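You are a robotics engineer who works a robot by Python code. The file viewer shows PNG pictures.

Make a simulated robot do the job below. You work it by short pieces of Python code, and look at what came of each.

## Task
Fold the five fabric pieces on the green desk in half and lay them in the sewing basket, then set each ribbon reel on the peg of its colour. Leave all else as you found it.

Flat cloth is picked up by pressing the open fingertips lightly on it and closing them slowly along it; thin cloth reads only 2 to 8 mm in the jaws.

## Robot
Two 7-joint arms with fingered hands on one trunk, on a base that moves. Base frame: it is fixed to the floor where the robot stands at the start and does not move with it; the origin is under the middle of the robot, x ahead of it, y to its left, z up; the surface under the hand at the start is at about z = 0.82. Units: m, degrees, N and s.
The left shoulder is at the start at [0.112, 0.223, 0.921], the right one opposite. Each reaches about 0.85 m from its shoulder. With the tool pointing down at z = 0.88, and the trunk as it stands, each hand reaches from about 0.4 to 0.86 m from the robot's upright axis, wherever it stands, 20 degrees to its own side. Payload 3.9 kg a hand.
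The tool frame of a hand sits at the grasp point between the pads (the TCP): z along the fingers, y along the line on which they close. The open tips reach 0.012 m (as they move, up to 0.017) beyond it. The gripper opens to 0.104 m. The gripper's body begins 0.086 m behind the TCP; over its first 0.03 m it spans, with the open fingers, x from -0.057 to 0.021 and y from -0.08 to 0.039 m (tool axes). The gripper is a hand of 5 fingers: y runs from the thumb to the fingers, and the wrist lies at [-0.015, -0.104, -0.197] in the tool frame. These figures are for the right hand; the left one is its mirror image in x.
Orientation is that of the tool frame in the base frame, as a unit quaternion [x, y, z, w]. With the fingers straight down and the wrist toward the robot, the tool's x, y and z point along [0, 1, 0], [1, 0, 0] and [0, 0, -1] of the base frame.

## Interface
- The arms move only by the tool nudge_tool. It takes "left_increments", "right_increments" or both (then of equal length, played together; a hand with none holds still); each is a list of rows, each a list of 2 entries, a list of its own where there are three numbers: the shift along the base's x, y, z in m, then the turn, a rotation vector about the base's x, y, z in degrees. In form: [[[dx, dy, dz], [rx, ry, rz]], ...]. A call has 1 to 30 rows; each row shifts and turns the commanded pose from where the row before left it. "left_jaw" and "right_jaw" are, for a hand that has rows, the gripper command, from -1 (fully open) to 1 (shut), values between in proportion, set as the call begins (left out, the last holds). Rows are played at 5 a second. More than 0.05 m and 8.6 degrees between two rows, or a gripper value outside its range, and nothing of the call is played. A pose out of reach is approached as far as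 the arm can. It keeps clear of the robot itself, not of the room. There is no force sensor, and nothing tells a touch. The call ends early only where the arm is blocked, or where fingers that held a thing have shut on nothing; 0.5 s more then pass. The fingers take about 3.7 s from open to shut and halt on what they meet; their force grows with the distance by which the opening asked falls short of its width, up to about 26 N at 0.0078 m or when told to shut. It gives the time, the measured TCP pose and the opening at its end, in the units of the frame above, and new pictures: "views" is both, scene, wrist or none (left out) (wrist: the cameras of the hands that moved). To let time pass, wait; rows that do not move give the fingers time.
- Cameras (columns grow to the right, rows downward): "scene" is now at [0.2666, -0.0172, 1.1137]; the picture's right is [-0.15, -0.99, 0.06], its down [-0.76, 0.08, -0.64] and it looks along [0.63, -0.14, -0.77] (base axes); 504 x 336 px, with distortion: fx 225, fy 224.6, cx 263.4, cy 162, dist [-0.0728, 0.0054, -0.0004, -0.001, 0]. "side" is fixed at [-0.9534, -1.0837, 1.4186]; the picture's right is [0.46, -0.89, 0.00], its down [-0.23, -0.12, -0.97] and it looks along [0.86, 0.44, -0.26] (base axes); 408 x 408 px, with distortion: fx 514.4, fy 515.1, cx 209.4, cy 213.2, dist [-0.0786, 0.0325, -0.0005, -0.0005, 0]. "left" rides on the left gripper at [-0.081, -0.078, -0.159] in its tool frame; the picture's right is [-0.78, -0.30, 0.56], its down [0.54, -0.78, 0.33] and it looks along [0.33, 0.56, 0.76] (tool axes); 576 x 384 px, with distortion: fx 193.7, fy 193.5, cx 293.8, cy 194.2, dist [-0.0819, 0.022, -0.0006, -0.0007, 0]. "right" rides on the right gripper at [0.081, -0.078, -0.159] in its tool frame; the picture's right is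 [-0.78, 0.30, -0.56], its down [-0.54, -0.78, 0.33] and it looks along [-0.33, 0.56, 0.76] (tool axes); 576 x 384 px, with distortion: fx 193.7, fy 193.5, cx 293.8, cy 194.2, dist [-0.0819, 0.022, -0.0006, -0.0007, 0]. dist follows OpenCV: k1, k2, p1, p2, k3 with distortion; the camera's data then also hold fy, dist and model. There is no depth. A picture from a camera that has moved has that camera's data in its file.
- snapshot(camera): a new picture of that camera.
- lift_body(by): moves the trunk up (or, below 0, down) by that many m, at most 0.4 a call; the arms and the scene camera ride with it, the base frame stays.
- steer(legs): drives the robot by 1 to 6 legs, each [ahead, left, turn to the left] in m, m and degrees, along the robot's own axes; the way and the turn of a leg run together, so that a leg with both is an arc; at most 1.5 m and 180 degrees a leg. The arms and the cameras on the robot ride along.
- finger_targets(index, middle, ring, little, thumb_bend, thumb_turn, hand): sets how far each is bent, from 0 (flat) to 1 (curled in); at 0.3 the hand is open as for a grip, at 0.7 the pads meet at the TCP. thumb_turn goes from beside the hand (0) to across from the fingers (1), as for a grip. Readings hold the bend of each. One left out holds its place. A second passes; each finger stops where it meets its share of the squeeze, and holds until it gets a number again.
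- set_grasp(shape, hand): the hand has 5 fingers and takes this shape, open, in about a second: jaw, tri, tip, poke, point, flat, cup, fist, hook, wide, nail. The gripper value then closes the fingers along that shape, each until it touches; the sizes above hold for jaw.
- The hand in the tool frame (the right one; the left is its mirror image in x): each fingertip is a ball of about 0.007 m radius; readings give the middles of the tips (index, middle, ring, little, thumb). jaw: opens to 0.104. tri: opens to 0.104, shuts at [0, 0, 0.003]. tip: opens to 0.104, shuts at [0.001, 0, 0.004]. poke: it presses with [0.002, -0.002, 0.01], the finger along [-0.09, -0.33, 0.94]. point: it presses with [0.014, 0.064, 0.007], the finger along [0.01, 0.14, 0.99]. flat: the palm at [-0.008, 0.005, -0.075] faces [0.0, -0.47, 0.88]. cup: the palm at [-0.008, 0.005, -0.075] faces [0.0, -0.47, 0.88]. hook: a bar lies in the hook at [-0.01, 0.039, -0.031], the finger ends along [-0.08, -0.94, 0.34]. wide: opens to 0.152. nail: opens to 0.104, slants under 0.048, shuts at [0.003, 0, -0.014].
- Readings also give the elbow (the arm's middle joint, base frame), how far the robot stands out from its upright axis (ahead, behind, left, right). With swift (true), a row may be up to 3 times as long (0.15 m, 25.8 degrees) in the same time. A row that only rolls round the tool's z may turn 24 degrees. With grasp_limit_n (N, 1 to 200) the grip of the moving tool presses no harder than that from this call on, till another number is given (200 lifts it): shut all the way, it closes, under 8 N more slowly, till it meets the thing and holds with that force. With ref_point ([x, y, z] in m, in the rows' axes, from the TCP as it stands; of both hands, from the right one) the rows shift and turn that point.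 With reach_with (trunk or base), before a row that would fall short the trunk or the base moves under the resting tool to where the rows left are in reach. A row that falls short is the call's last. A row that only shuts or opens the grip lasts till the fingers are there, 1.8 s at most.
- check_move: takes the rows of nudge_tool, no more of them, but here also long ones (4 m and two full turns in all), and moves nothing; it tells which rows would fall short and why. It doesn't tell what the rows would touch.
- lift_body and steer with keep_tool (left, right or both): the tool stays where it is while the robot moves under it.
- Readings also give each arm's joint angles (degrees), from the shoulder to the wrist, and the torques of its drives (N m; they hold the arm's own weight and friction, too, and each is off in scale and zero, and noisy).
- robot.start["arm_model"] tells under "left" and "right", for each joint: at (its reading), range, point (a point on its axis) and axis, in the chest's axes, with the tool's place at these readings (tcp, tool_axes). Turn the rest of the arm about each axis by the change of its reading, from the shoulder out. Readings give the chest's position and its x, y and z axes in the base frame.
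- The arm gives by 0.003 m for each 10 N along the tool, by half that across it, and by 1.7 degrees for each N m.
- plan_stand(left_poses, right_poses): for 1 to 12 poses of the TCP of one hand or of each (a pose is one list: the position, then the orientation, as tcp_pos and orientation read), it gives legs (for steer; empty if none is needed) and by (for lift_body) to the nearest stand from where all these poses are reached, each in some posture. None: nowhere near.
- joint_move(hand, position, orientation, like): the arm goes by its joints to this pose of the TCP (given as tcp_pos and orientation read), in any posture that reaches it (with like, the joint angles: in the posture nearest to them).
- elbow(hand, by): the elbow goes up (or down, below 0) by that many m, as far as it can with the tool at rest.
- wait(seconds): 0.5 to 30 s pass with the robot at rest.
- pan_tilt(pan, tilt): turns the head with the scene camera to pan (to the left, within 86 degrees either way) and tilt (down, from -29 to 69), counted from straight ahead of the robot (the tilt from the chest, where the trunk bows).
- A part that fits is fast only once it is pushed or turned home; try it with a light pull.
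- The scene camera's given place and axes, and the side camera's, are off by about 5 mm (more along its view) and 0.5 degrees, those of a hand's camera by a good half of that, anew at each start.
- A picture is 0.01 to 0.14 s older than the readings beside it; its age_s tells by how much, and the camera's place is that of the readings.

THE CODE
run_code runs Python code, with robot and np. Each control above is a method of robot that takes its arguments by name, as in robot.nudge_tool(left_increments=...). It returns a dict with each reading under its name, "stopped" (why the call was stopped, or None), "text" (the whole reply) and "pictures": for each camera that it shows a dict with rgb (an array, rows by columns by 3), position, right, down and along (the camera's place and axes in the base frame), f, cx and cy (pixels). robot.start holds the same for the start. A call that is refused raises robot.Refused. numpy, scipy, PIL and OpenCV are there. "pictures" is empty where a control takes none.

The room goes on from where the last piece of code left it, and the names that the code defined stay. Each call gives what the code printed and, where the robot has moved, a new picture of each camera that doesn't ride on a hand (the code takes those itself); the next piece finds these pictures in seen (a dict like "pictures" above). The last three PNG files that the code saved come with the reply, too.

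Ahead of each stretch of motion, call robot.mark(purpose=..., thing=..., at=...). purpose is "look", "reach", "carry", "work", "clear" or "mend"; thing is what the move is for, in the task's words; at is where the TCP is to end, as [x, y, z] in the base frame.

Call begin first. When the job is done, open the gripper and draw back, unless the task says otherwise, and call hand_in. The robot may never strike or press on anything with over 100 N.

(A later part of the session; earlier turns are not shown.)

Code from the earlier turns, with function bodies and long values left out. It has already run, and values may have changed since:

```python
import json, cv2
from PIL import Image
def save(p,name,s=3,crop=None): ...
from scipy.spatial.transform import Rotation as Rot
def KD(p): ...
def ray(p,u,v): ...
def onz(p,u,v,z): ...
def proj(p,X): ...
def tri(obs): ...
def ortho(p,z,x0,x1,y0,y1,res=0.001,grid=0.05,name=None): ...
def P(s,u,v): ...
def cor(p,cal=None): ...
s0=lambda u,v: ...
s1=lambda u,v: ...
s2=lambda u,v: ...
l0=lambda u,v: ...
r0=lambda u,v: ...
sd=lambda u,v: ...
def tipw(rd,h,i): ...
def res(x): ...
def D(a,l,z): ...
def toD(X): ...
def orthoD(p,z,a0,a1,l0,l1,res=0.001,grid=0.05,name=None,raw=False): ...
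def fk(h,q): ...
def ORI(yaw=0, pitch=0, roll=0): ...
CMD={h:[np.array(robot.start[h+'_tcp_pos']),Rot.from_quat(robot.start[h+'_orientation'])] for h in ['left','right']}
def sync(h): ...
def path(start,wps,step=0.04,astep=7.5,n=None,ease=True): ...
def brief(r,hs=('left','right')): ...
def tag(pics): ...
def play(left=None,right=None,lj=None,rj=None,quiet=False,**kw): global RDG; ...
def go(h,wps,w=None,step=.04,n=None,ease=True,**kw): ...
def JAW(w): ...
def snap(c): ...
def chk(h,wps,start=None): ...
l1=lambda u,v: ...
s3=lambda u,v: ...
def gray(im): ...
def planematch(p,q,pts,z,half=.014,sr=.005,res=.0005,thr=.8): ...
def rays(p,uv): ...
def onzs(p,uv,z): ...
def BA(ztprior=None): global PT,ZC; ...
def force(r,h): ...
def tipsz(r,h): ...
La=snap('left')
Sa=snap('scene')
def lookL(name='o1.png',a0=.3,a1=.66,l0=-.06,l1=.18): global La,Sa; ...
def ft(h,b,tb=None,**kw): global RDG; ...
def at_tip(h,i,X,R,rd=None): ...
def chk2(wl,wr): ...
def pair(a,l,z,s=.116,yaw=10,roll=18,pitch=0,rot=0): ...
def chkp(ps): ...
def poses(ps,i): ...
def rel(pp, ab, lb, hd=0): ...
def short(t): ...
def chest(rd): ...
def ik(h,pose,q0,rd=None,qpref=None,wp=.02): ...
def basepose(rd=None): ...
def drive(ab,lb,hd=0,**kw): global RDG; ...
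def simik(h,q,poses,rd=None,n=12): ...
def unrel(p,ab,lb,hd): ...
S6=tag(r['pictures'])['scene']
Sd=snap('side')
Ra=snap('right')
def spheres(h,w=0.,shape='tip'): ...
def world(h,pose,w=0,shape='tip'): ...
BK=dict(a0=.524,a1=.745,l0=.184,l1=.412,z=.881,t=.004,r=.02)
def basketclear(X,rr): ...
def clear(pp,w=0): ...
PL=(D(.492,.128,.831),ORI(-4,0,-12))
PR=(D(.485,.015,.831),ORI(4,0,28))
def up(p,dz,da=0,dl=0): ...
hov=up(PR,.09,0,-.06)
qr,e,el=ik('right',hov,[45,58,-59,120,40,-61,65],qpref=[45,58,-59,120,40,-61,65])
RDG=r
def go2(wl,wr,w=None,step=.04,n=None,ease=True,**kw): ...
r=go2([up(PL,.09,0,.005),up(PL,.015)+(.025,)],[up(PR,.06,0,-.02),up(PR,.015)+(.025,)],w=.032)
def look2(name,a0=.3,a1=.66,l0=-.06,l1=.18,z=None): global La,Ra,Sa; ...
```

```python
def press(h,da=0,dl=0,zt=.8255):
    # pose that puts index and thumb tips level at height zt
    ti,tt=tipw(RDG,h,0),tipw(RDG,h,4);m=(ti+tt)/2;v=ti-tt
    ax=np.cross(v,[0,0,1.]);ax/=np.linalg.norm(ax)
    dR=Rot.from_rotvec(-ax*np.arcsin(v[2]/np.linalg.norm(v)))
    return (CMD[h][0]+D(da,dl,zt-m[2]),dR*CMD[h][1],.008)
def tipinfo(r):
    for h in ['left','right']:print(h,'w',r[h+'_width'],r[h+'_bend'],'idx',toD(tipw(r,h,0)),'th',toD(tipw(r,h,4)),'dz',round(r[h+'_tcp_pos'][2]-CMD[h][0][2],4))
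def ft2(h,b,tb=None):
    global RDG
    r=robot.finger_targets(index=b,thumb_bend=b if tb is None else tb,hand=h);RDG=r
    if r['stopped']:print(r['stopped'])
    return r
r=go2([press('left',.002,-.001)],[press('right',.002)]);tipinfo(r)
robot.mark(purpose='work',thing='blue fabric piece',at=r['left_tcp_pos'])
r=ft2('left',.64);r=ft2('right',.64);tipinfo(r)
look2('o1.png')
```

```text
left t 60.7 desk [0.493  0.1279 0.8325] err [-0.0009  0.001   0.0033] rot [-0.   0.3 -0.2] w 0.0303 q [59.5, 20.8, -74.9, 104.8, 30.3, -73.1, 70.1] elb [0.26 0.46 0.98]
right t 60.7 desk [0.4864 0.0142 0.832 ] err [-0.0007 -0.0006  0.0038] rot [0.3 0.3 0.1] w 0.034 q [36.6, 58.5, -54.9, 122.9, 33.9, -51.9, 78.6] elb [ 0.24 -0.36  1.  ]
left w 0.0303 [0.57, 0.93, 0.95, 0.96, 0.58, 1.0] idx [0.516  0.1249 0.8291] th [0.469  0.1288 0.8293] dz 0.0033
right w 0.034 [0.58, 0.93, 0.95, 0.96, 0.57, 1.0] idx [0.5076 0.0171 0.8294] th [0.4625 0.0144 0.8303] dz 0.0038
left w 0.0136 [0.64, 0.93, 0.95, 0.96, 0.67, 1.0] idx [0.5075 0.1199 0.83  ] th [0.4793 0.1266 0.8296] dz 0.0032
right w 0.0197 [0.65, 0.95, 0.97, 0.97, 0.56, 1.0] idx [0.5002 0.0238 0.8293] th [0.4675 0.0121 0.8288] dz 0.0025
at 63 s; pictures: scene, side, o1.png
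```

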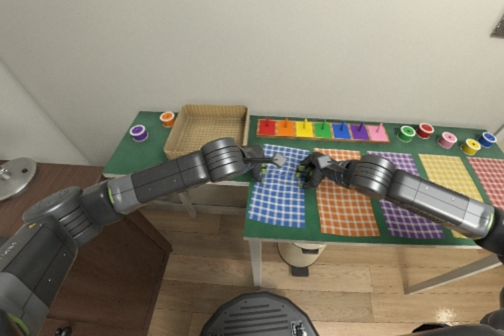

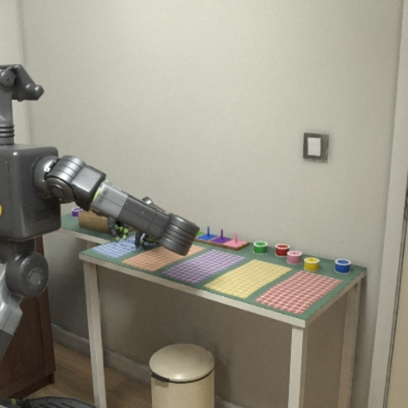

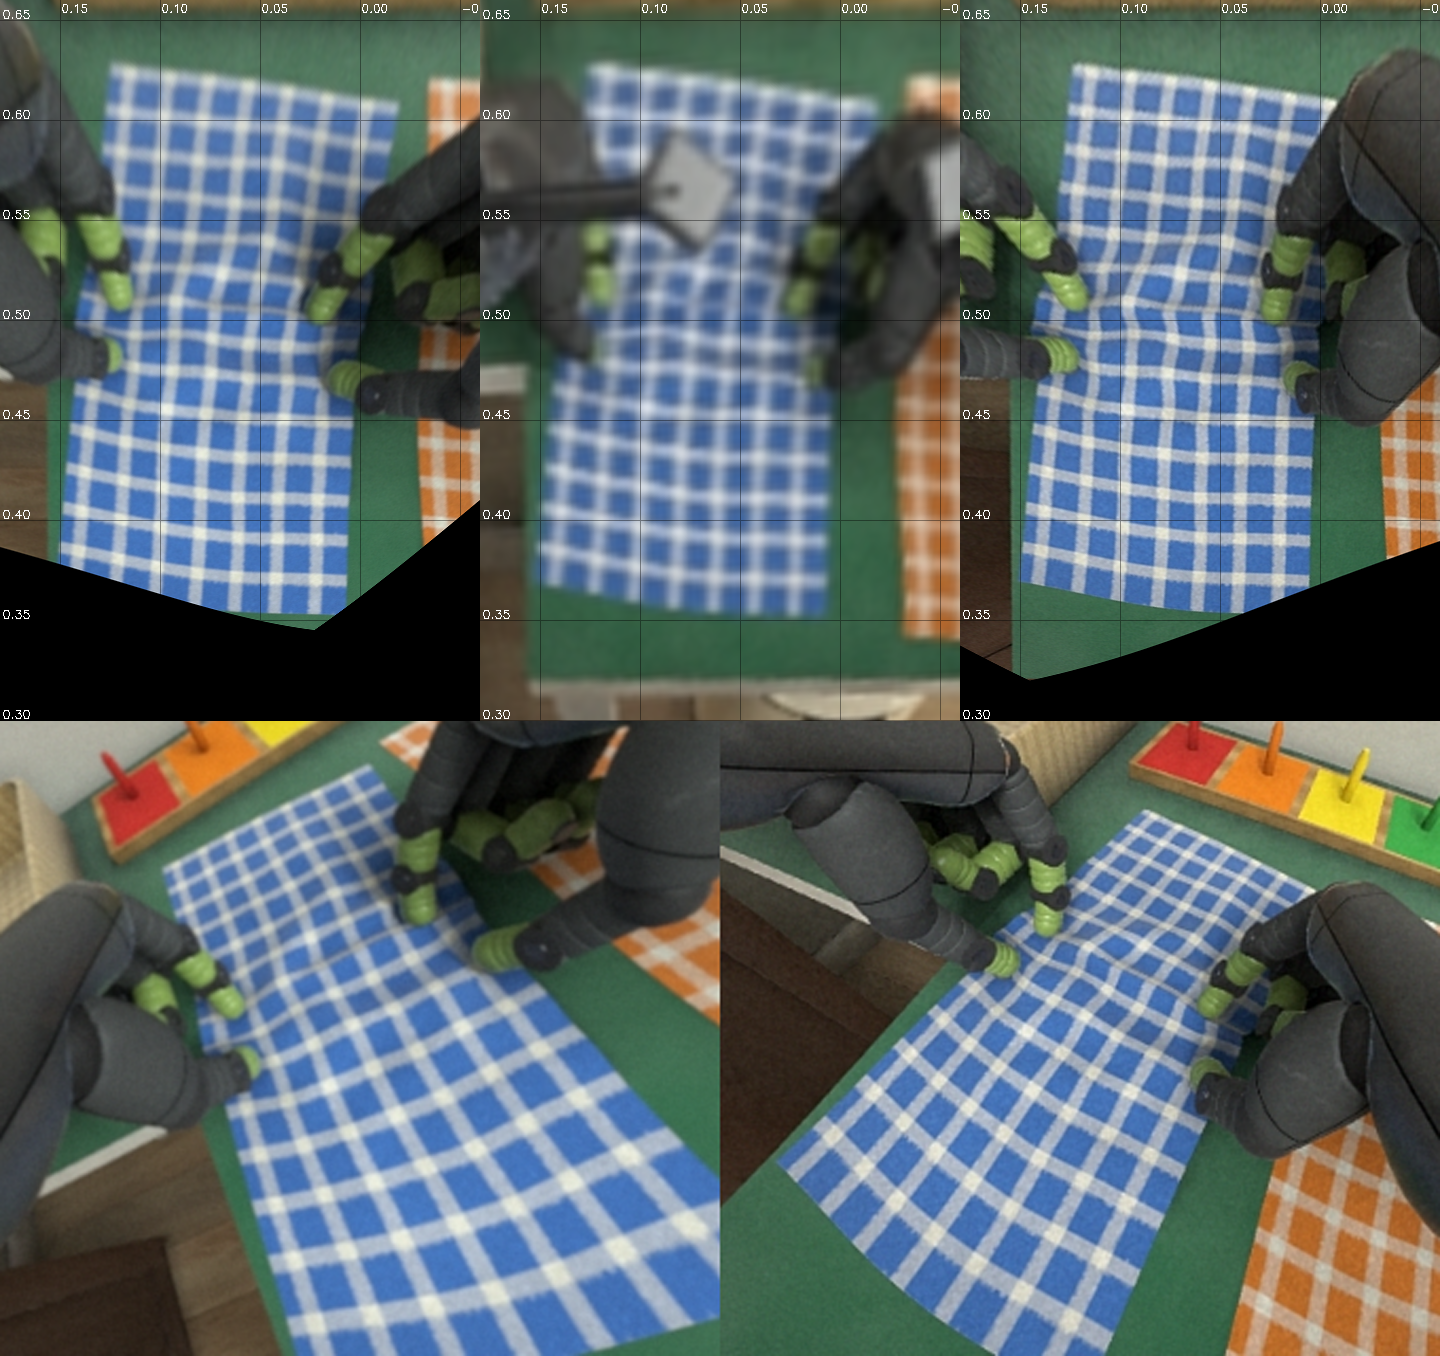

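```python
r=go2([up(CMD['left'],.0013)],[up(CMD['right'],.0013)],quiet=True);tipinfo(r)
r=ft2('right',.69,.69);tipinfo(r);r=ft2('left',.70,.70);tipinfo(r)
look2('o1.png')
save(np.hstack([La['rgb'][170:270,260:440],Ra['rgb'][150:250,160:340]]),'l.png',4)
```

```text
left w 0.0133 [0.64, 0.93, 0.95, 0.96, 0.67, 1.0] idx [0.5071 0.1197 0.83  ] th [0.4789 0.1265 0.8296] dz 0.0019
right w 0.019 [0.65, 0.95, 0.97, 0.97, 0.59, 1.0] idx [0.5003 0.0232 0.8311] th [0.4686 0.0125 0.83  ] dz 0.0031
left w 0.0129 [0.64, 0.93, 0.95, 0.96, 0.67, 1.0] idx [0.5068 0.1195 0.83  ] th [0.4786 0.1263 0.8296] dz 0.0019
right w 0.0048 [0.69, 0.95, 0.97, 0.97, 0.69, 1.0] idx [0.493  0.0224 0.8322] th [0.4744 0.0166 0.8296] dz 0.0034
left w 0.0 [0.7, 0.93, 0.95, 0.96, 0.71, 1.0] idx [0.4985 0.1212 0.8296] th [0.4868 0.1268 0.8294] dz 0.0012
right w 0.0048 [0.69, 0.95, 0.97, 0.97, 0.69, 1.0] idx [0.4933 0.0224 0.8322] th [0.4747 0.0166 0.8296] dz 0.0034
at 66 s; pictures: scene, side, o1.png, l.png
```

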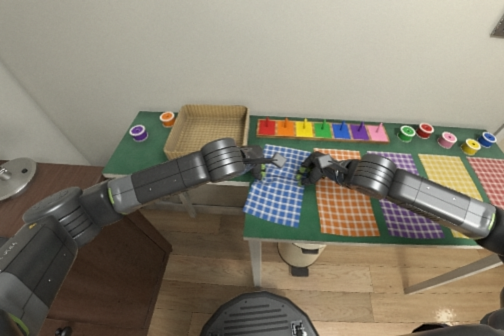

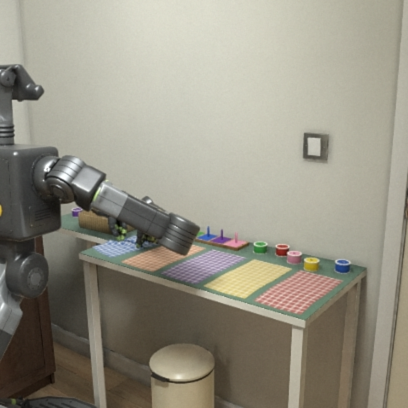

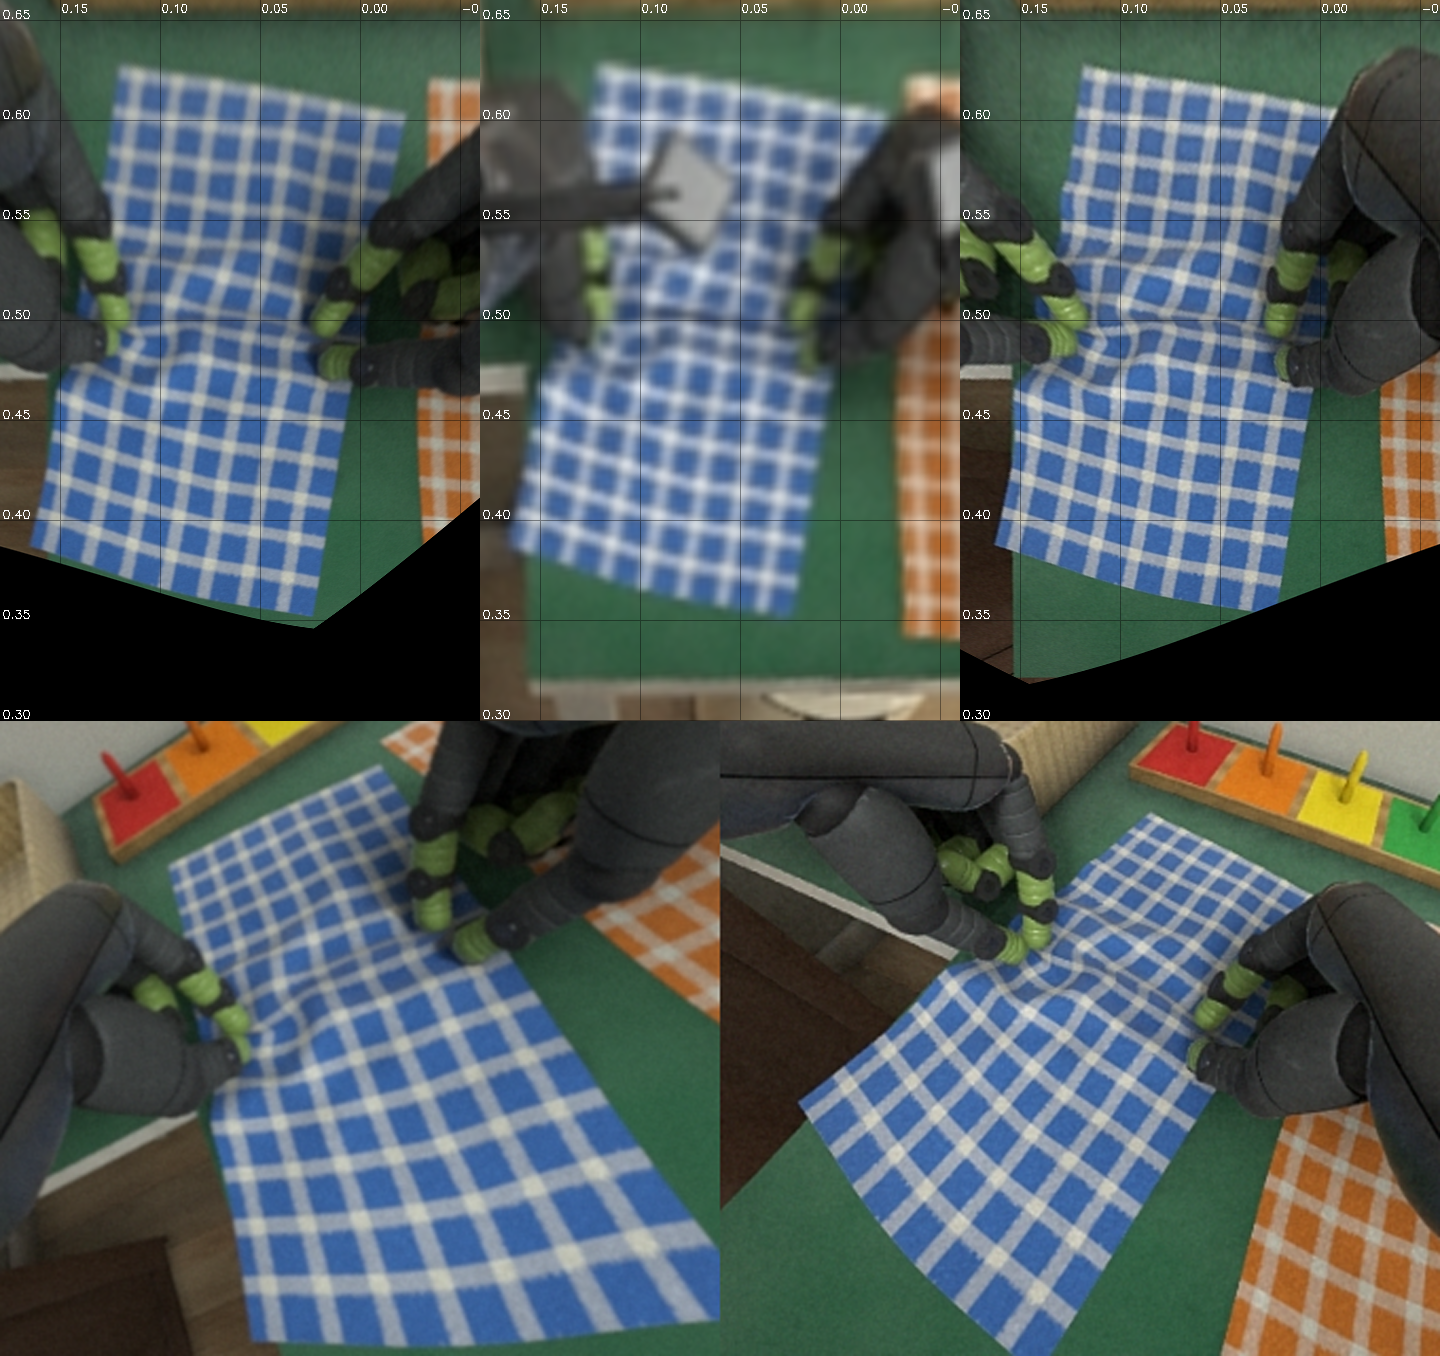

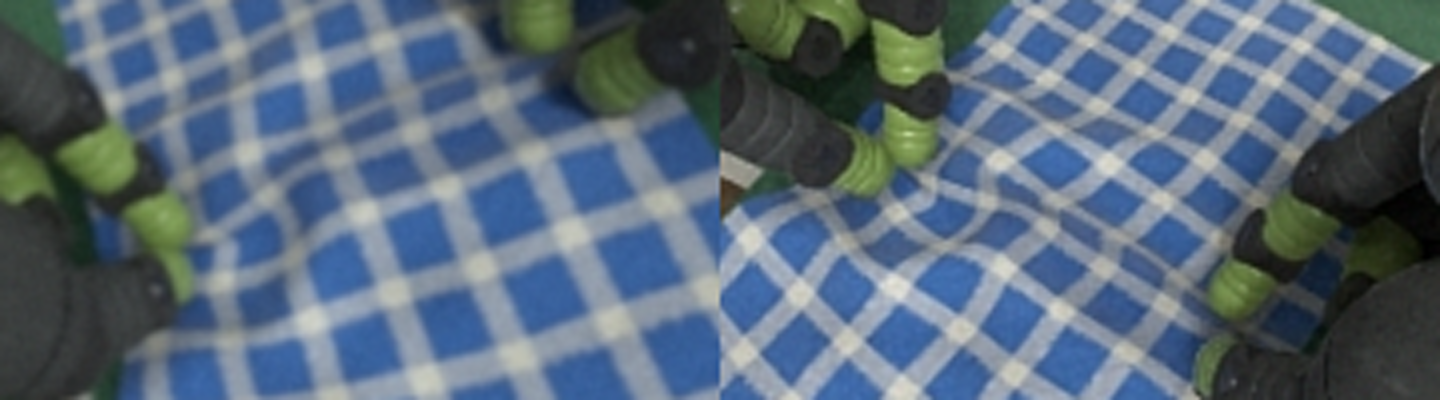

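```python
from scipy.ndimage import uniform_filter,gaussian_filter
def nrm(g,s=9):
    g=g-gaussian_filter(g,s);return g/np.sqrt(gaussian_filter(g*g,s)+20)
def sweep(pics,a0,a1,l0,l1,z0,z1,dz=.001,res=.0007,win=5):
    zs=np.arange(z0,z1,dz);C=[]
    for z in zs:
        G=[nrm(gaussian_filter(gray(orthoD(p,z,a0,a1,l0,l1,res,0)),1)) for p in pics]
        c=sum((G[i]-G[j])**2 for i in range(len(G)) for j in range(i))
        C.append(gaussian_filter(c,win))
    C=np.array(C);return zs[C.argmin(0)],C.min(0)
def showH(H,z0,z1,a0,a1,l0,l1,res=.0007):
    im=cv2.applyColorMap(np.clip((H-z0)/(z1-z0)*255,0,255).astype(np.uint8),cv2.COLORMAP_TURBO)[...,::-1].copy()
    for gx in np.arange(np.ceil(a0/.05)*.05,a1,.05):cv2.putText(im,'%.2f'%gx,(2,int((a1-gx)/res)),0,.35,(255,255,255),1)
    for gy in np.arange(np.ceil(l0/.05)*.05,l1,.05):cv2.putText(im,'%.2f'%gy,(int((l1-gy)/res),10),0,.35,(255,255,255),1)
    return im
H,c=sweep([La,Ra],.40,.60,-.02,.17,.815,.85)
save(np.hstack([showH(H,.815,.85,.4,.6,-.02,.17),orthoD(Ra,.826,.4,.6,-.02,.17,.0007,0)]),'o2.png',2.8)
for l in [.105,.09,.07,.04]:print(l,((H[::7,int((.17-l)/.0007)]-.821)*1000).round().astype(int)[8:34])
save(Ra,'r.png',10,(150,140,290,250))
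```

```text
0.105 [-2 -2 -2 -3 -3 -2  0  3  4  4  4  5  3 -2 -2 -2 -2  0  2  2  2  0 -1 -2
 -2 -2]
0.09 [-2 -2 -2 -3 -3 -2  0  4  6  7  7  8  9 -2 -2 -1  0  1  2  2 -2 -3 -2 -2
 -3 -3]
0.07 [-2 -2 -3 -3 -2  0  2  3  3  2  2  3  4  1  0  1  3  4  2  0 -1 -1 -1 -1
 -2 -3]
0.04 [ 0  0  0  0  1  1  1  0  1  2  2  1  2  3  2 -2 -2  0  3  3  3  2  1  0
 -1 -2]
at 66 s; pictures: o2.png, r.png
```

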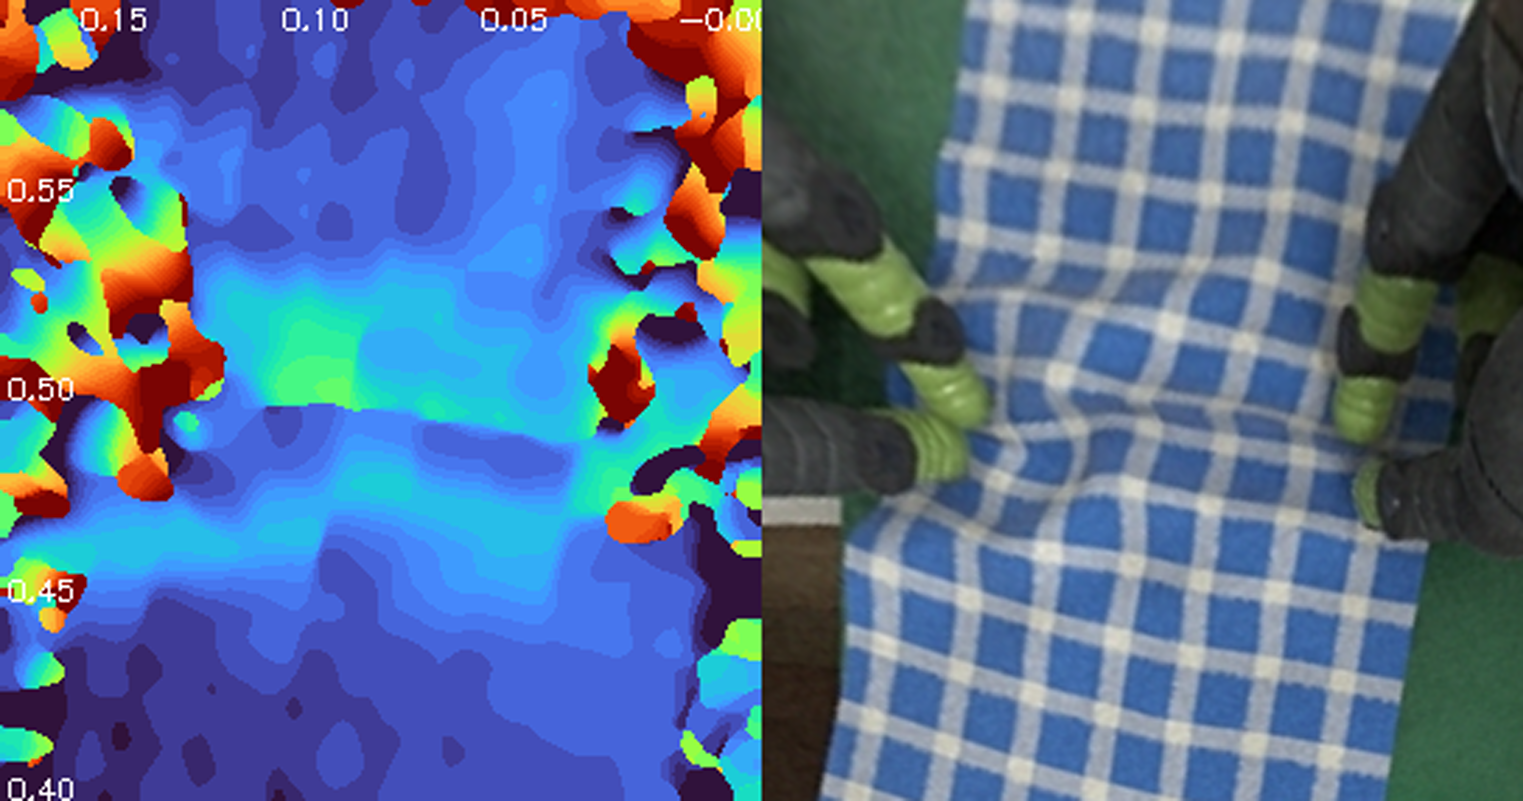

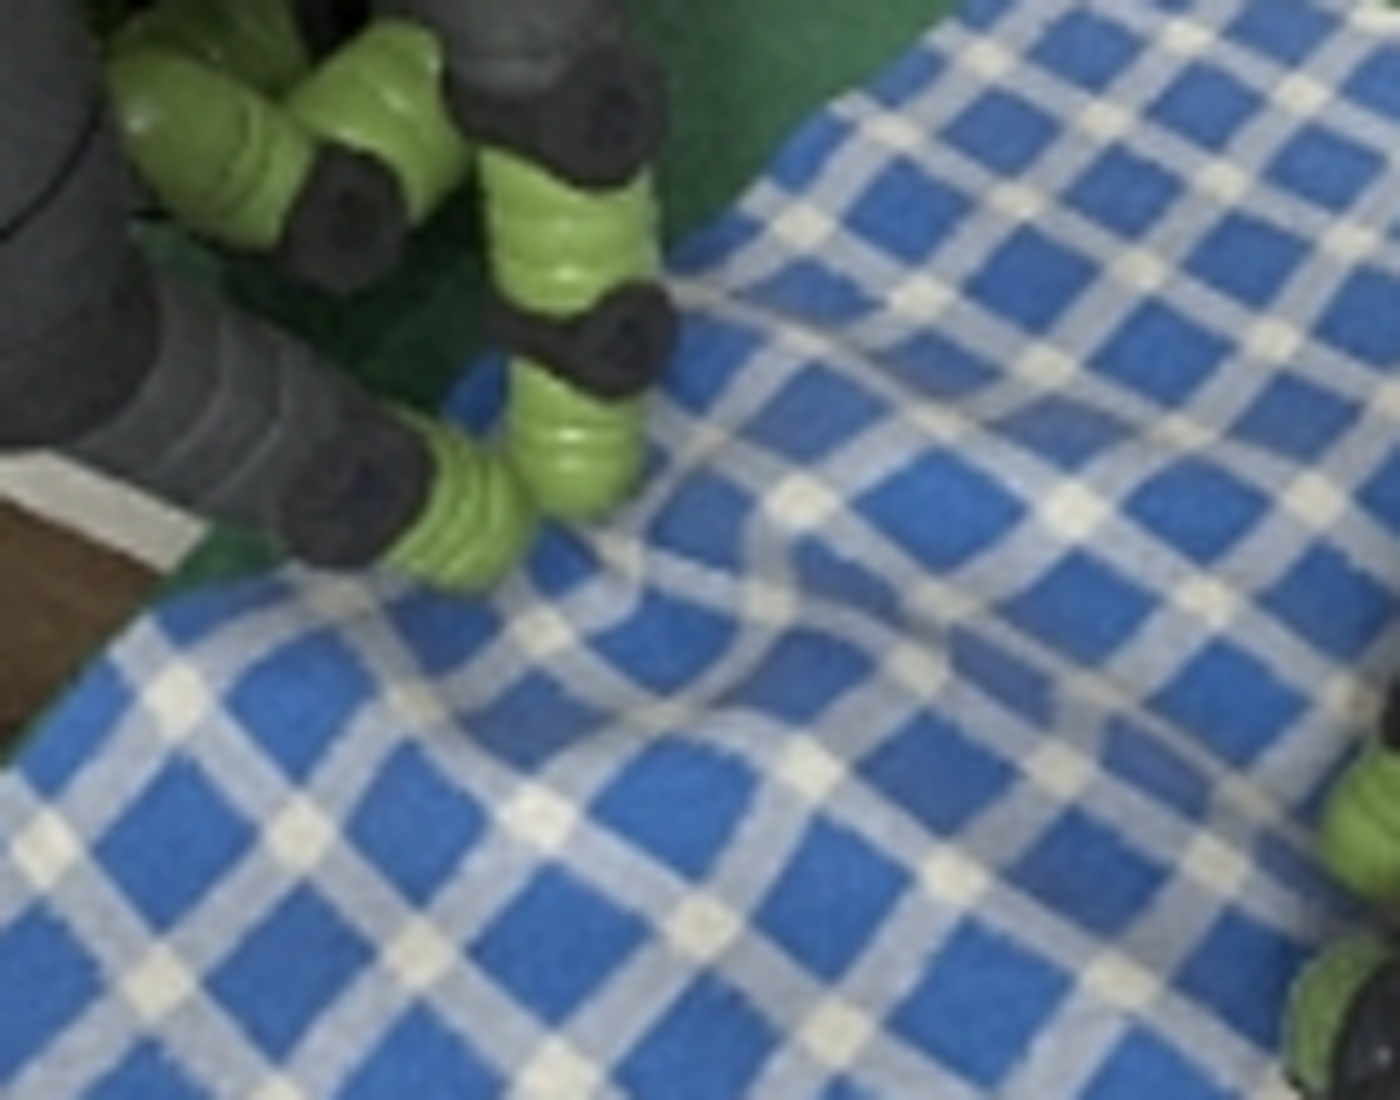

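```python
r=ft2('right',.78);r=ft2('left',.78);tipinfo(r)
print(r['left_fingertips'],r['right_fingertips'])
robot.mark(purpose='work',thing='blue fabric piece',at=up(CMD['left'],.025)[0].tolist())
r=go2([up(CMD['left'],.025)+(.01,)],[up(CMD['right'],.025)+(.01,)],quiet=True);tipinfo(r)
look2('o1.png')
```

```text
left w 0.0 [0.71, 0.93, 0.95, 0.96, 0.72, 1.0] idx [0.5012 0.121  0.8303] th [0.4938 0.128  0.8307] dz -0.0001
right w 0.0 [0.71, 0.95, 0.97, 0.97, 0.74, 1.0] idx [0.4937 0.0215 0.831 ] th [0.4882 0.0145 0.8308] dz 0.0001
[[-0.0062, 0.0083, 0.0015], [0.0084, -0.0039, -0.0466], [0.0247, -0.0075, -0.0561], [0.0357, -0.0081, -0.0619], [0.0, 0.0004, -0.0003]] [[0.0065, 0.0074, 0.0019], [-0.008, -0.004, -0.0505], [-0.0249, -0.0057, -0.0572], [-0.0356, -0.0079, -0.0639], [0.0006, 0.0014, -0.001]]
left w 0.0 [0.71, 0.93, 0.95, 0.96, 0.72, 1.0] idx [0.5003 0.1187 0.8559] th [0.4937 0.1263 0.8557] dz -0.0001
right w 0.0 [0.71, 0.95, 0.97, 0.97, 0.74, 1.0] idx [0.4936 0.0215 0.8555] th [0.488  0.0145 0.8553] dz -0.0004
at 70 s; pictures: scene, side, o1.png
```

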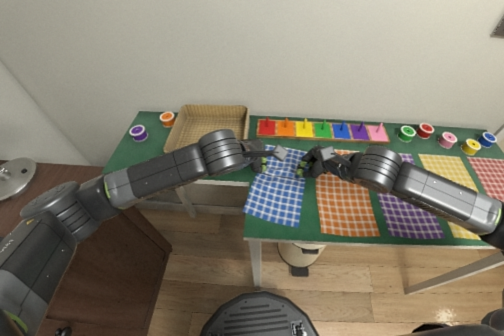

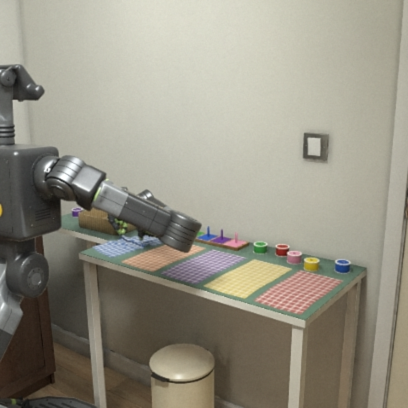

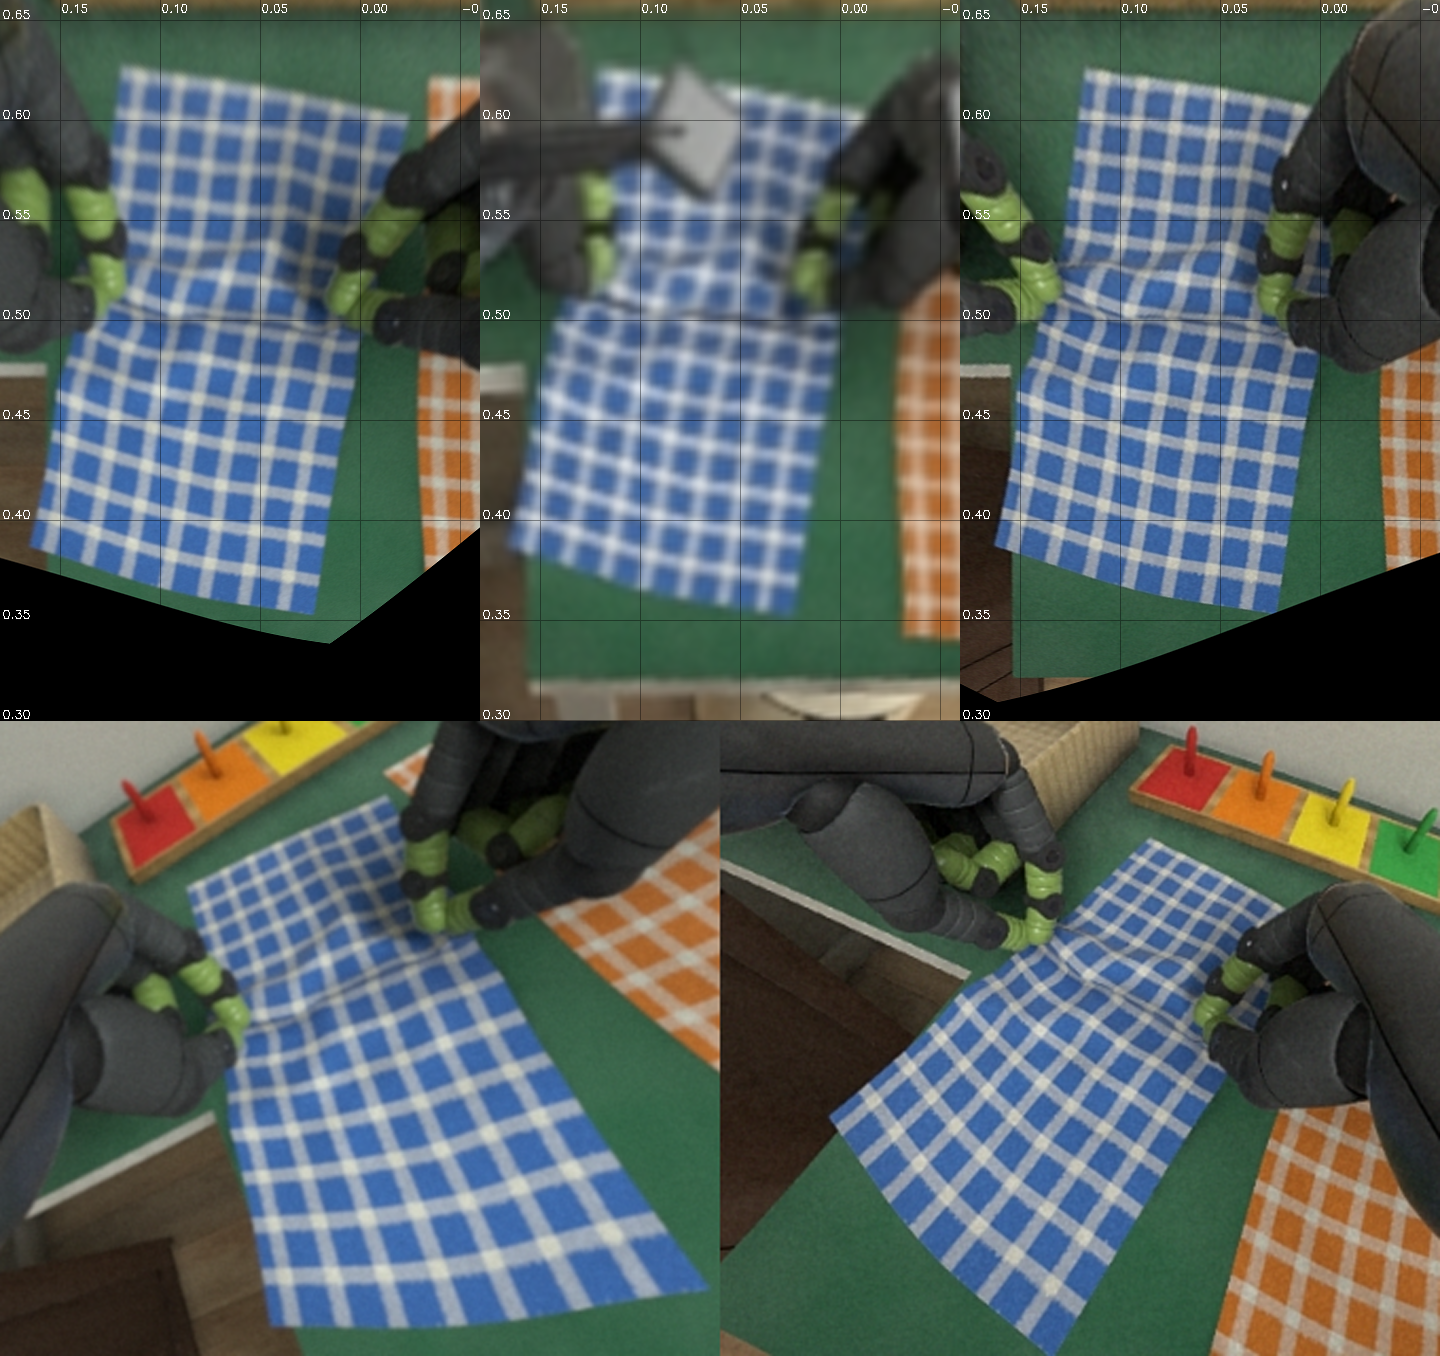

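```python
robot.mark(purpose='mend',thing='blue fabric piece',at=D(.507,.123,.832).tolist())
for h in ['left','right']:
    r=robot.finger_targets(index=.5,thumb_bend=.5,thumb_turn=.94,hand=h);RDG=r
for h in ['left','right']:print(r[h+'_bend'],r[h+'_width'],r[h+'_fingertips'][0],r[h+'_fingertips'][4])
for yl,rl,yr,rr_ in [(14,8,-6,28),(12,8,-4,28),(10,10,-2,26)]:
    print(clear(((D(.507,.121,.831),ORI(-yl,0,-rl)),(D(.478,.016,.831),ORI(yr,0,rr_))),.05))
```

```text
[0.5, 0.93, 0.95, 0.96, 0.51, 0.95] 0.0534 [-0.006, 0.0325, 0.0038] [-0.0095, -0.0353, 0.0029]
[0.5, 0.95, 0.97, 0.97, 0.5, 0.96] 0.053 [0.0063, 0.0331, 0.0042] [0.0079, -0.035, 0.0026]
hands 0.019 (23, 23) basket L 0.011(15) R 0.166(5) low 0.833 wall 0.208
hands 0.019 (23, 23) basket L 0.010(15) R 0.165(6) low 0.833 wall 0.207
hands 0.018 (23, 23) basket L 0.007(15) R 0.163(6) low 0.833 wall 0.207
at 73 s; pictures: scene, side
```

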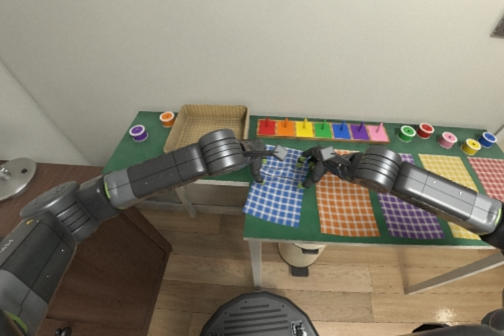

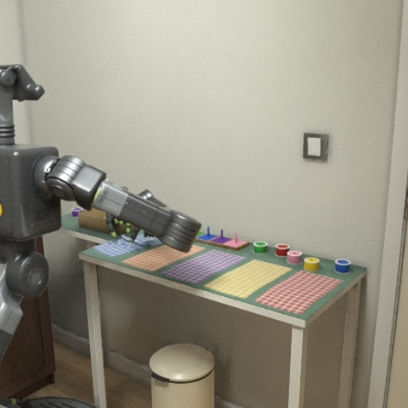

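```python
def PP(h,X,R): return (np.asarray(X)-R.apply([-.006 if h=='left' else .006,0,.003]),R)
pl=PP('left',D(.506,.122,.838),ORI(-13,0,-10));pr=PP('right',D(.479,.017,.838),ORI(-3,0,24))
print(clear((up(pl,-.01),up(pr,-.01)),.05))
r=go2([pl+(.012,)],[pr+(.012,)],quiet=True);tipinfo(r)
r=go2([press('left',zt=.8272)],[press('right',zt=.8272)],quiet=True);tipinfo(r)
look2('o1.png')
def ft2(h,b,tb=None,tt=.955):
    global RDG
    r=robot.finger_targets(index=b,thumb_bend=b if tb is None else tb,thumb_turn=tt,hand=h);RDG=r
    if r['stopped']:print(r['stopped'])
    return r
robot.mark(purpose='work',thing='blue fabric piece',at=r['left_tcp_pos'])
r=ft2('left',.60);r=ft2('right',.60);tipinfo(r)
look2('o2.png')
```

```text
hands 0.027 (23, 23) basket L 0.003(13) R 0.169(6) low 0.831 wall 0.207
left w 0.0534 [0.5, 0.93, 0.95, 0.97, 0.51, 0.95] idx [0.5364 0.1157 0.8459] th [0.4695 0.1268 0.8457] dz 0.008
right w 0.053 [0.5, 0.95, 0.97, 0.97, 0.5, 0.96] idx [0.5118 0.0165 0.8368] th [0.4438 0.0209 0.839 ] dz -0.0002
left w 0.0547 [0.5, 0.93, 0.95, 0.96, 0.5, 0.95] idx [0.5393 0.1149 0.8274] th [0.4696 0.1276 0.829 ] dz 0.0091
right w 0.0534 [0.5, 0.95, 0.97, 0.97, 0.51, 0.95] idx [0.5125 0.0158 0.8298] th [0.4452 0.0206 0.8306] dz 0.0026
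left w 0.0238 [0.61, 0.93, 0.95, 0.96, 0.6, 0.96] idx [0.5258 0.1146 0.8283] th [0.4875 0.1248 0.8291] dz 0.0097
right w 0.0326 [0.63, 0.95, 0.97, 0.97, 0.55, 0.95] idx [0.4973 0.0172 0.8284] th [0.4498 0.022  0.8292] dz 0.0024
at 79 s; pictures: scene, side, o1.png, o2.png
```

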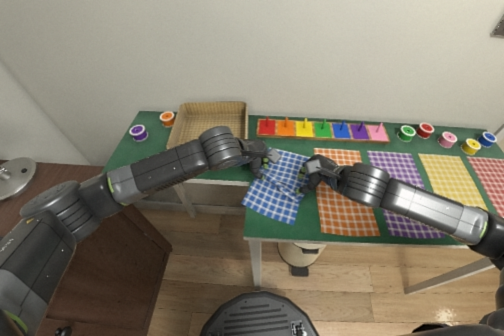

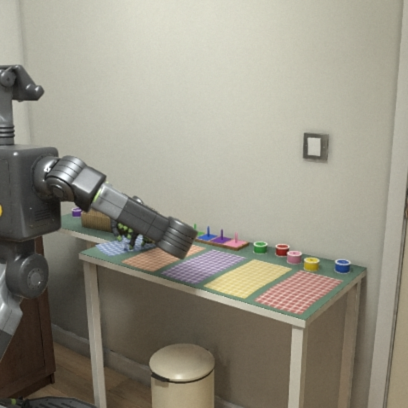

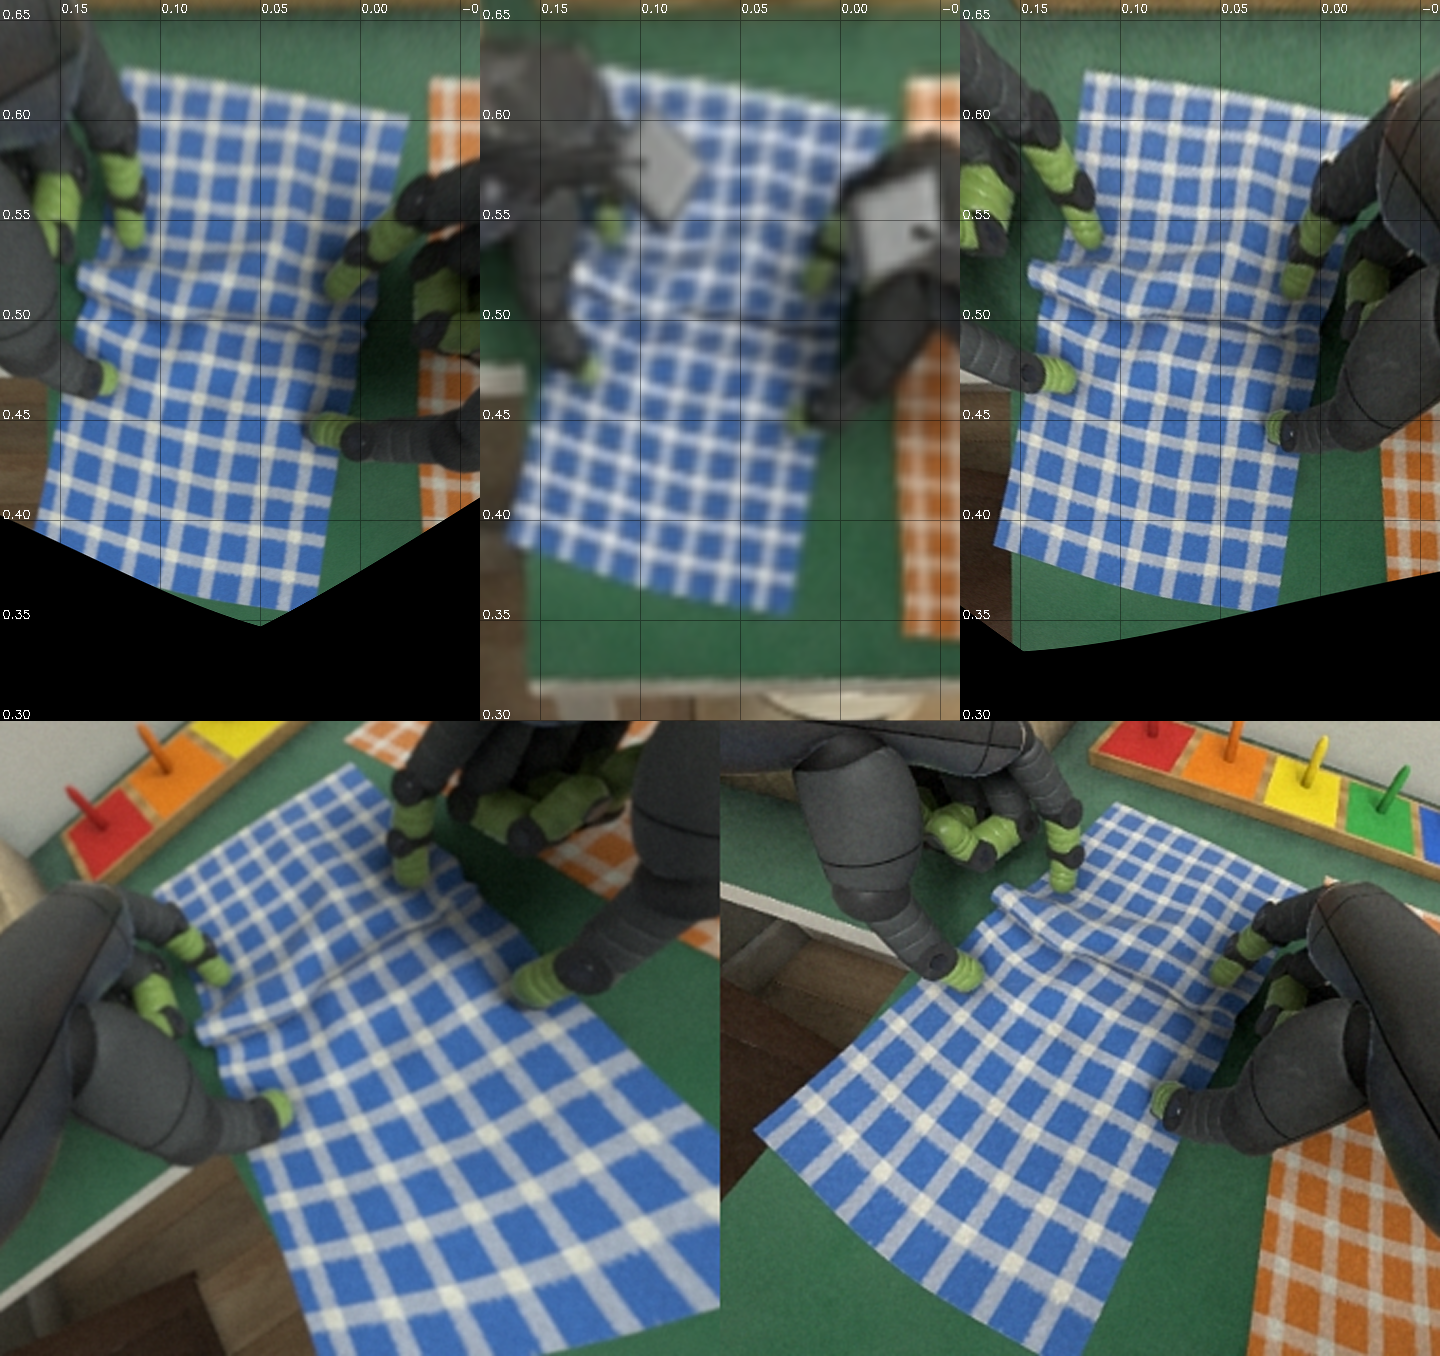

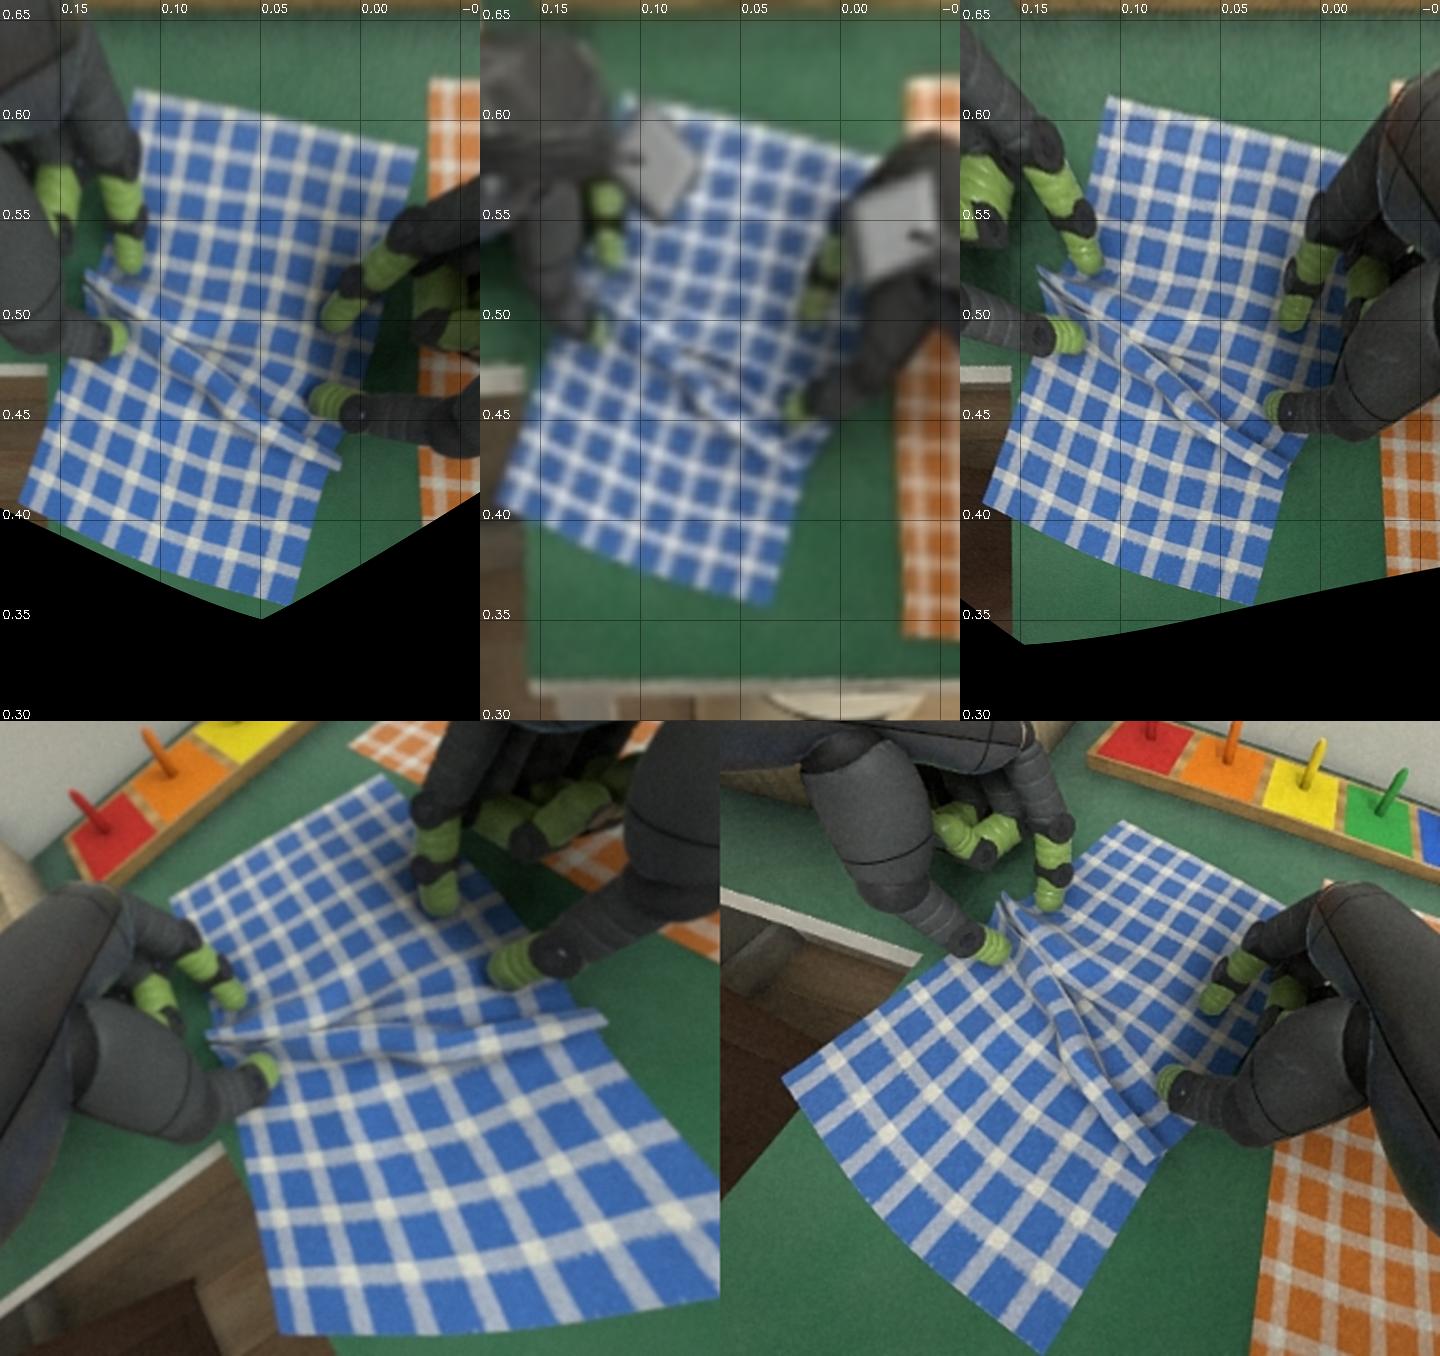

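```python
robot.mark(purpose='mend',thing='blue fabric piece',at=r['left_tcp_pos'])
r=go('left',[up(CMD['left'],.0075)+(.004,)]);tipinfo(r)
print(r['left_joint torques'])
Sa=snap('scene');La=snap('left');Ra=snap('right')
Image.fromarray(np.hstack([orthoD(S6,.88,.45,.82,.12,.5,res=.0006),orthoD(Sa,.88,.45,.82,.12,.5,res=.0006)])).save('o1.png')
save(Ra,'r.png',2.5);save(La,'l.png',2.5)
```

```text
left t 79.9 desk [0.5073 0.1285 0.8316] err [-0.0001  0.0002  0.0028] rot [-0.2 -0.  -0.1] w 0.0238 q [62.5, 20.8, -75.6, 100.0, 37.7, -67.2, 58.5] elb [0.27 0.47 1.  ]
left w 0.0238 [0.63, 0.93, 0.95, 0.96, 0.6, 0.97] idx [0.5202 0.1164 0.8291] th [0.4832 0.126  0.8296] dz 0.0028
right w 0.0445 [0.63, 0.95, 0.97, 0.97, 0.45, 0.97] idx [0.496  0.0191 0.8293] th [0.4364 0.0201 0.8291] dz 0.0035
[11.42, -0.62, 5.85, 1.66, -0.35, -0.34, -0.33]
at 80 s; pictures: scene, side, o1.png, r.png, l.png
```

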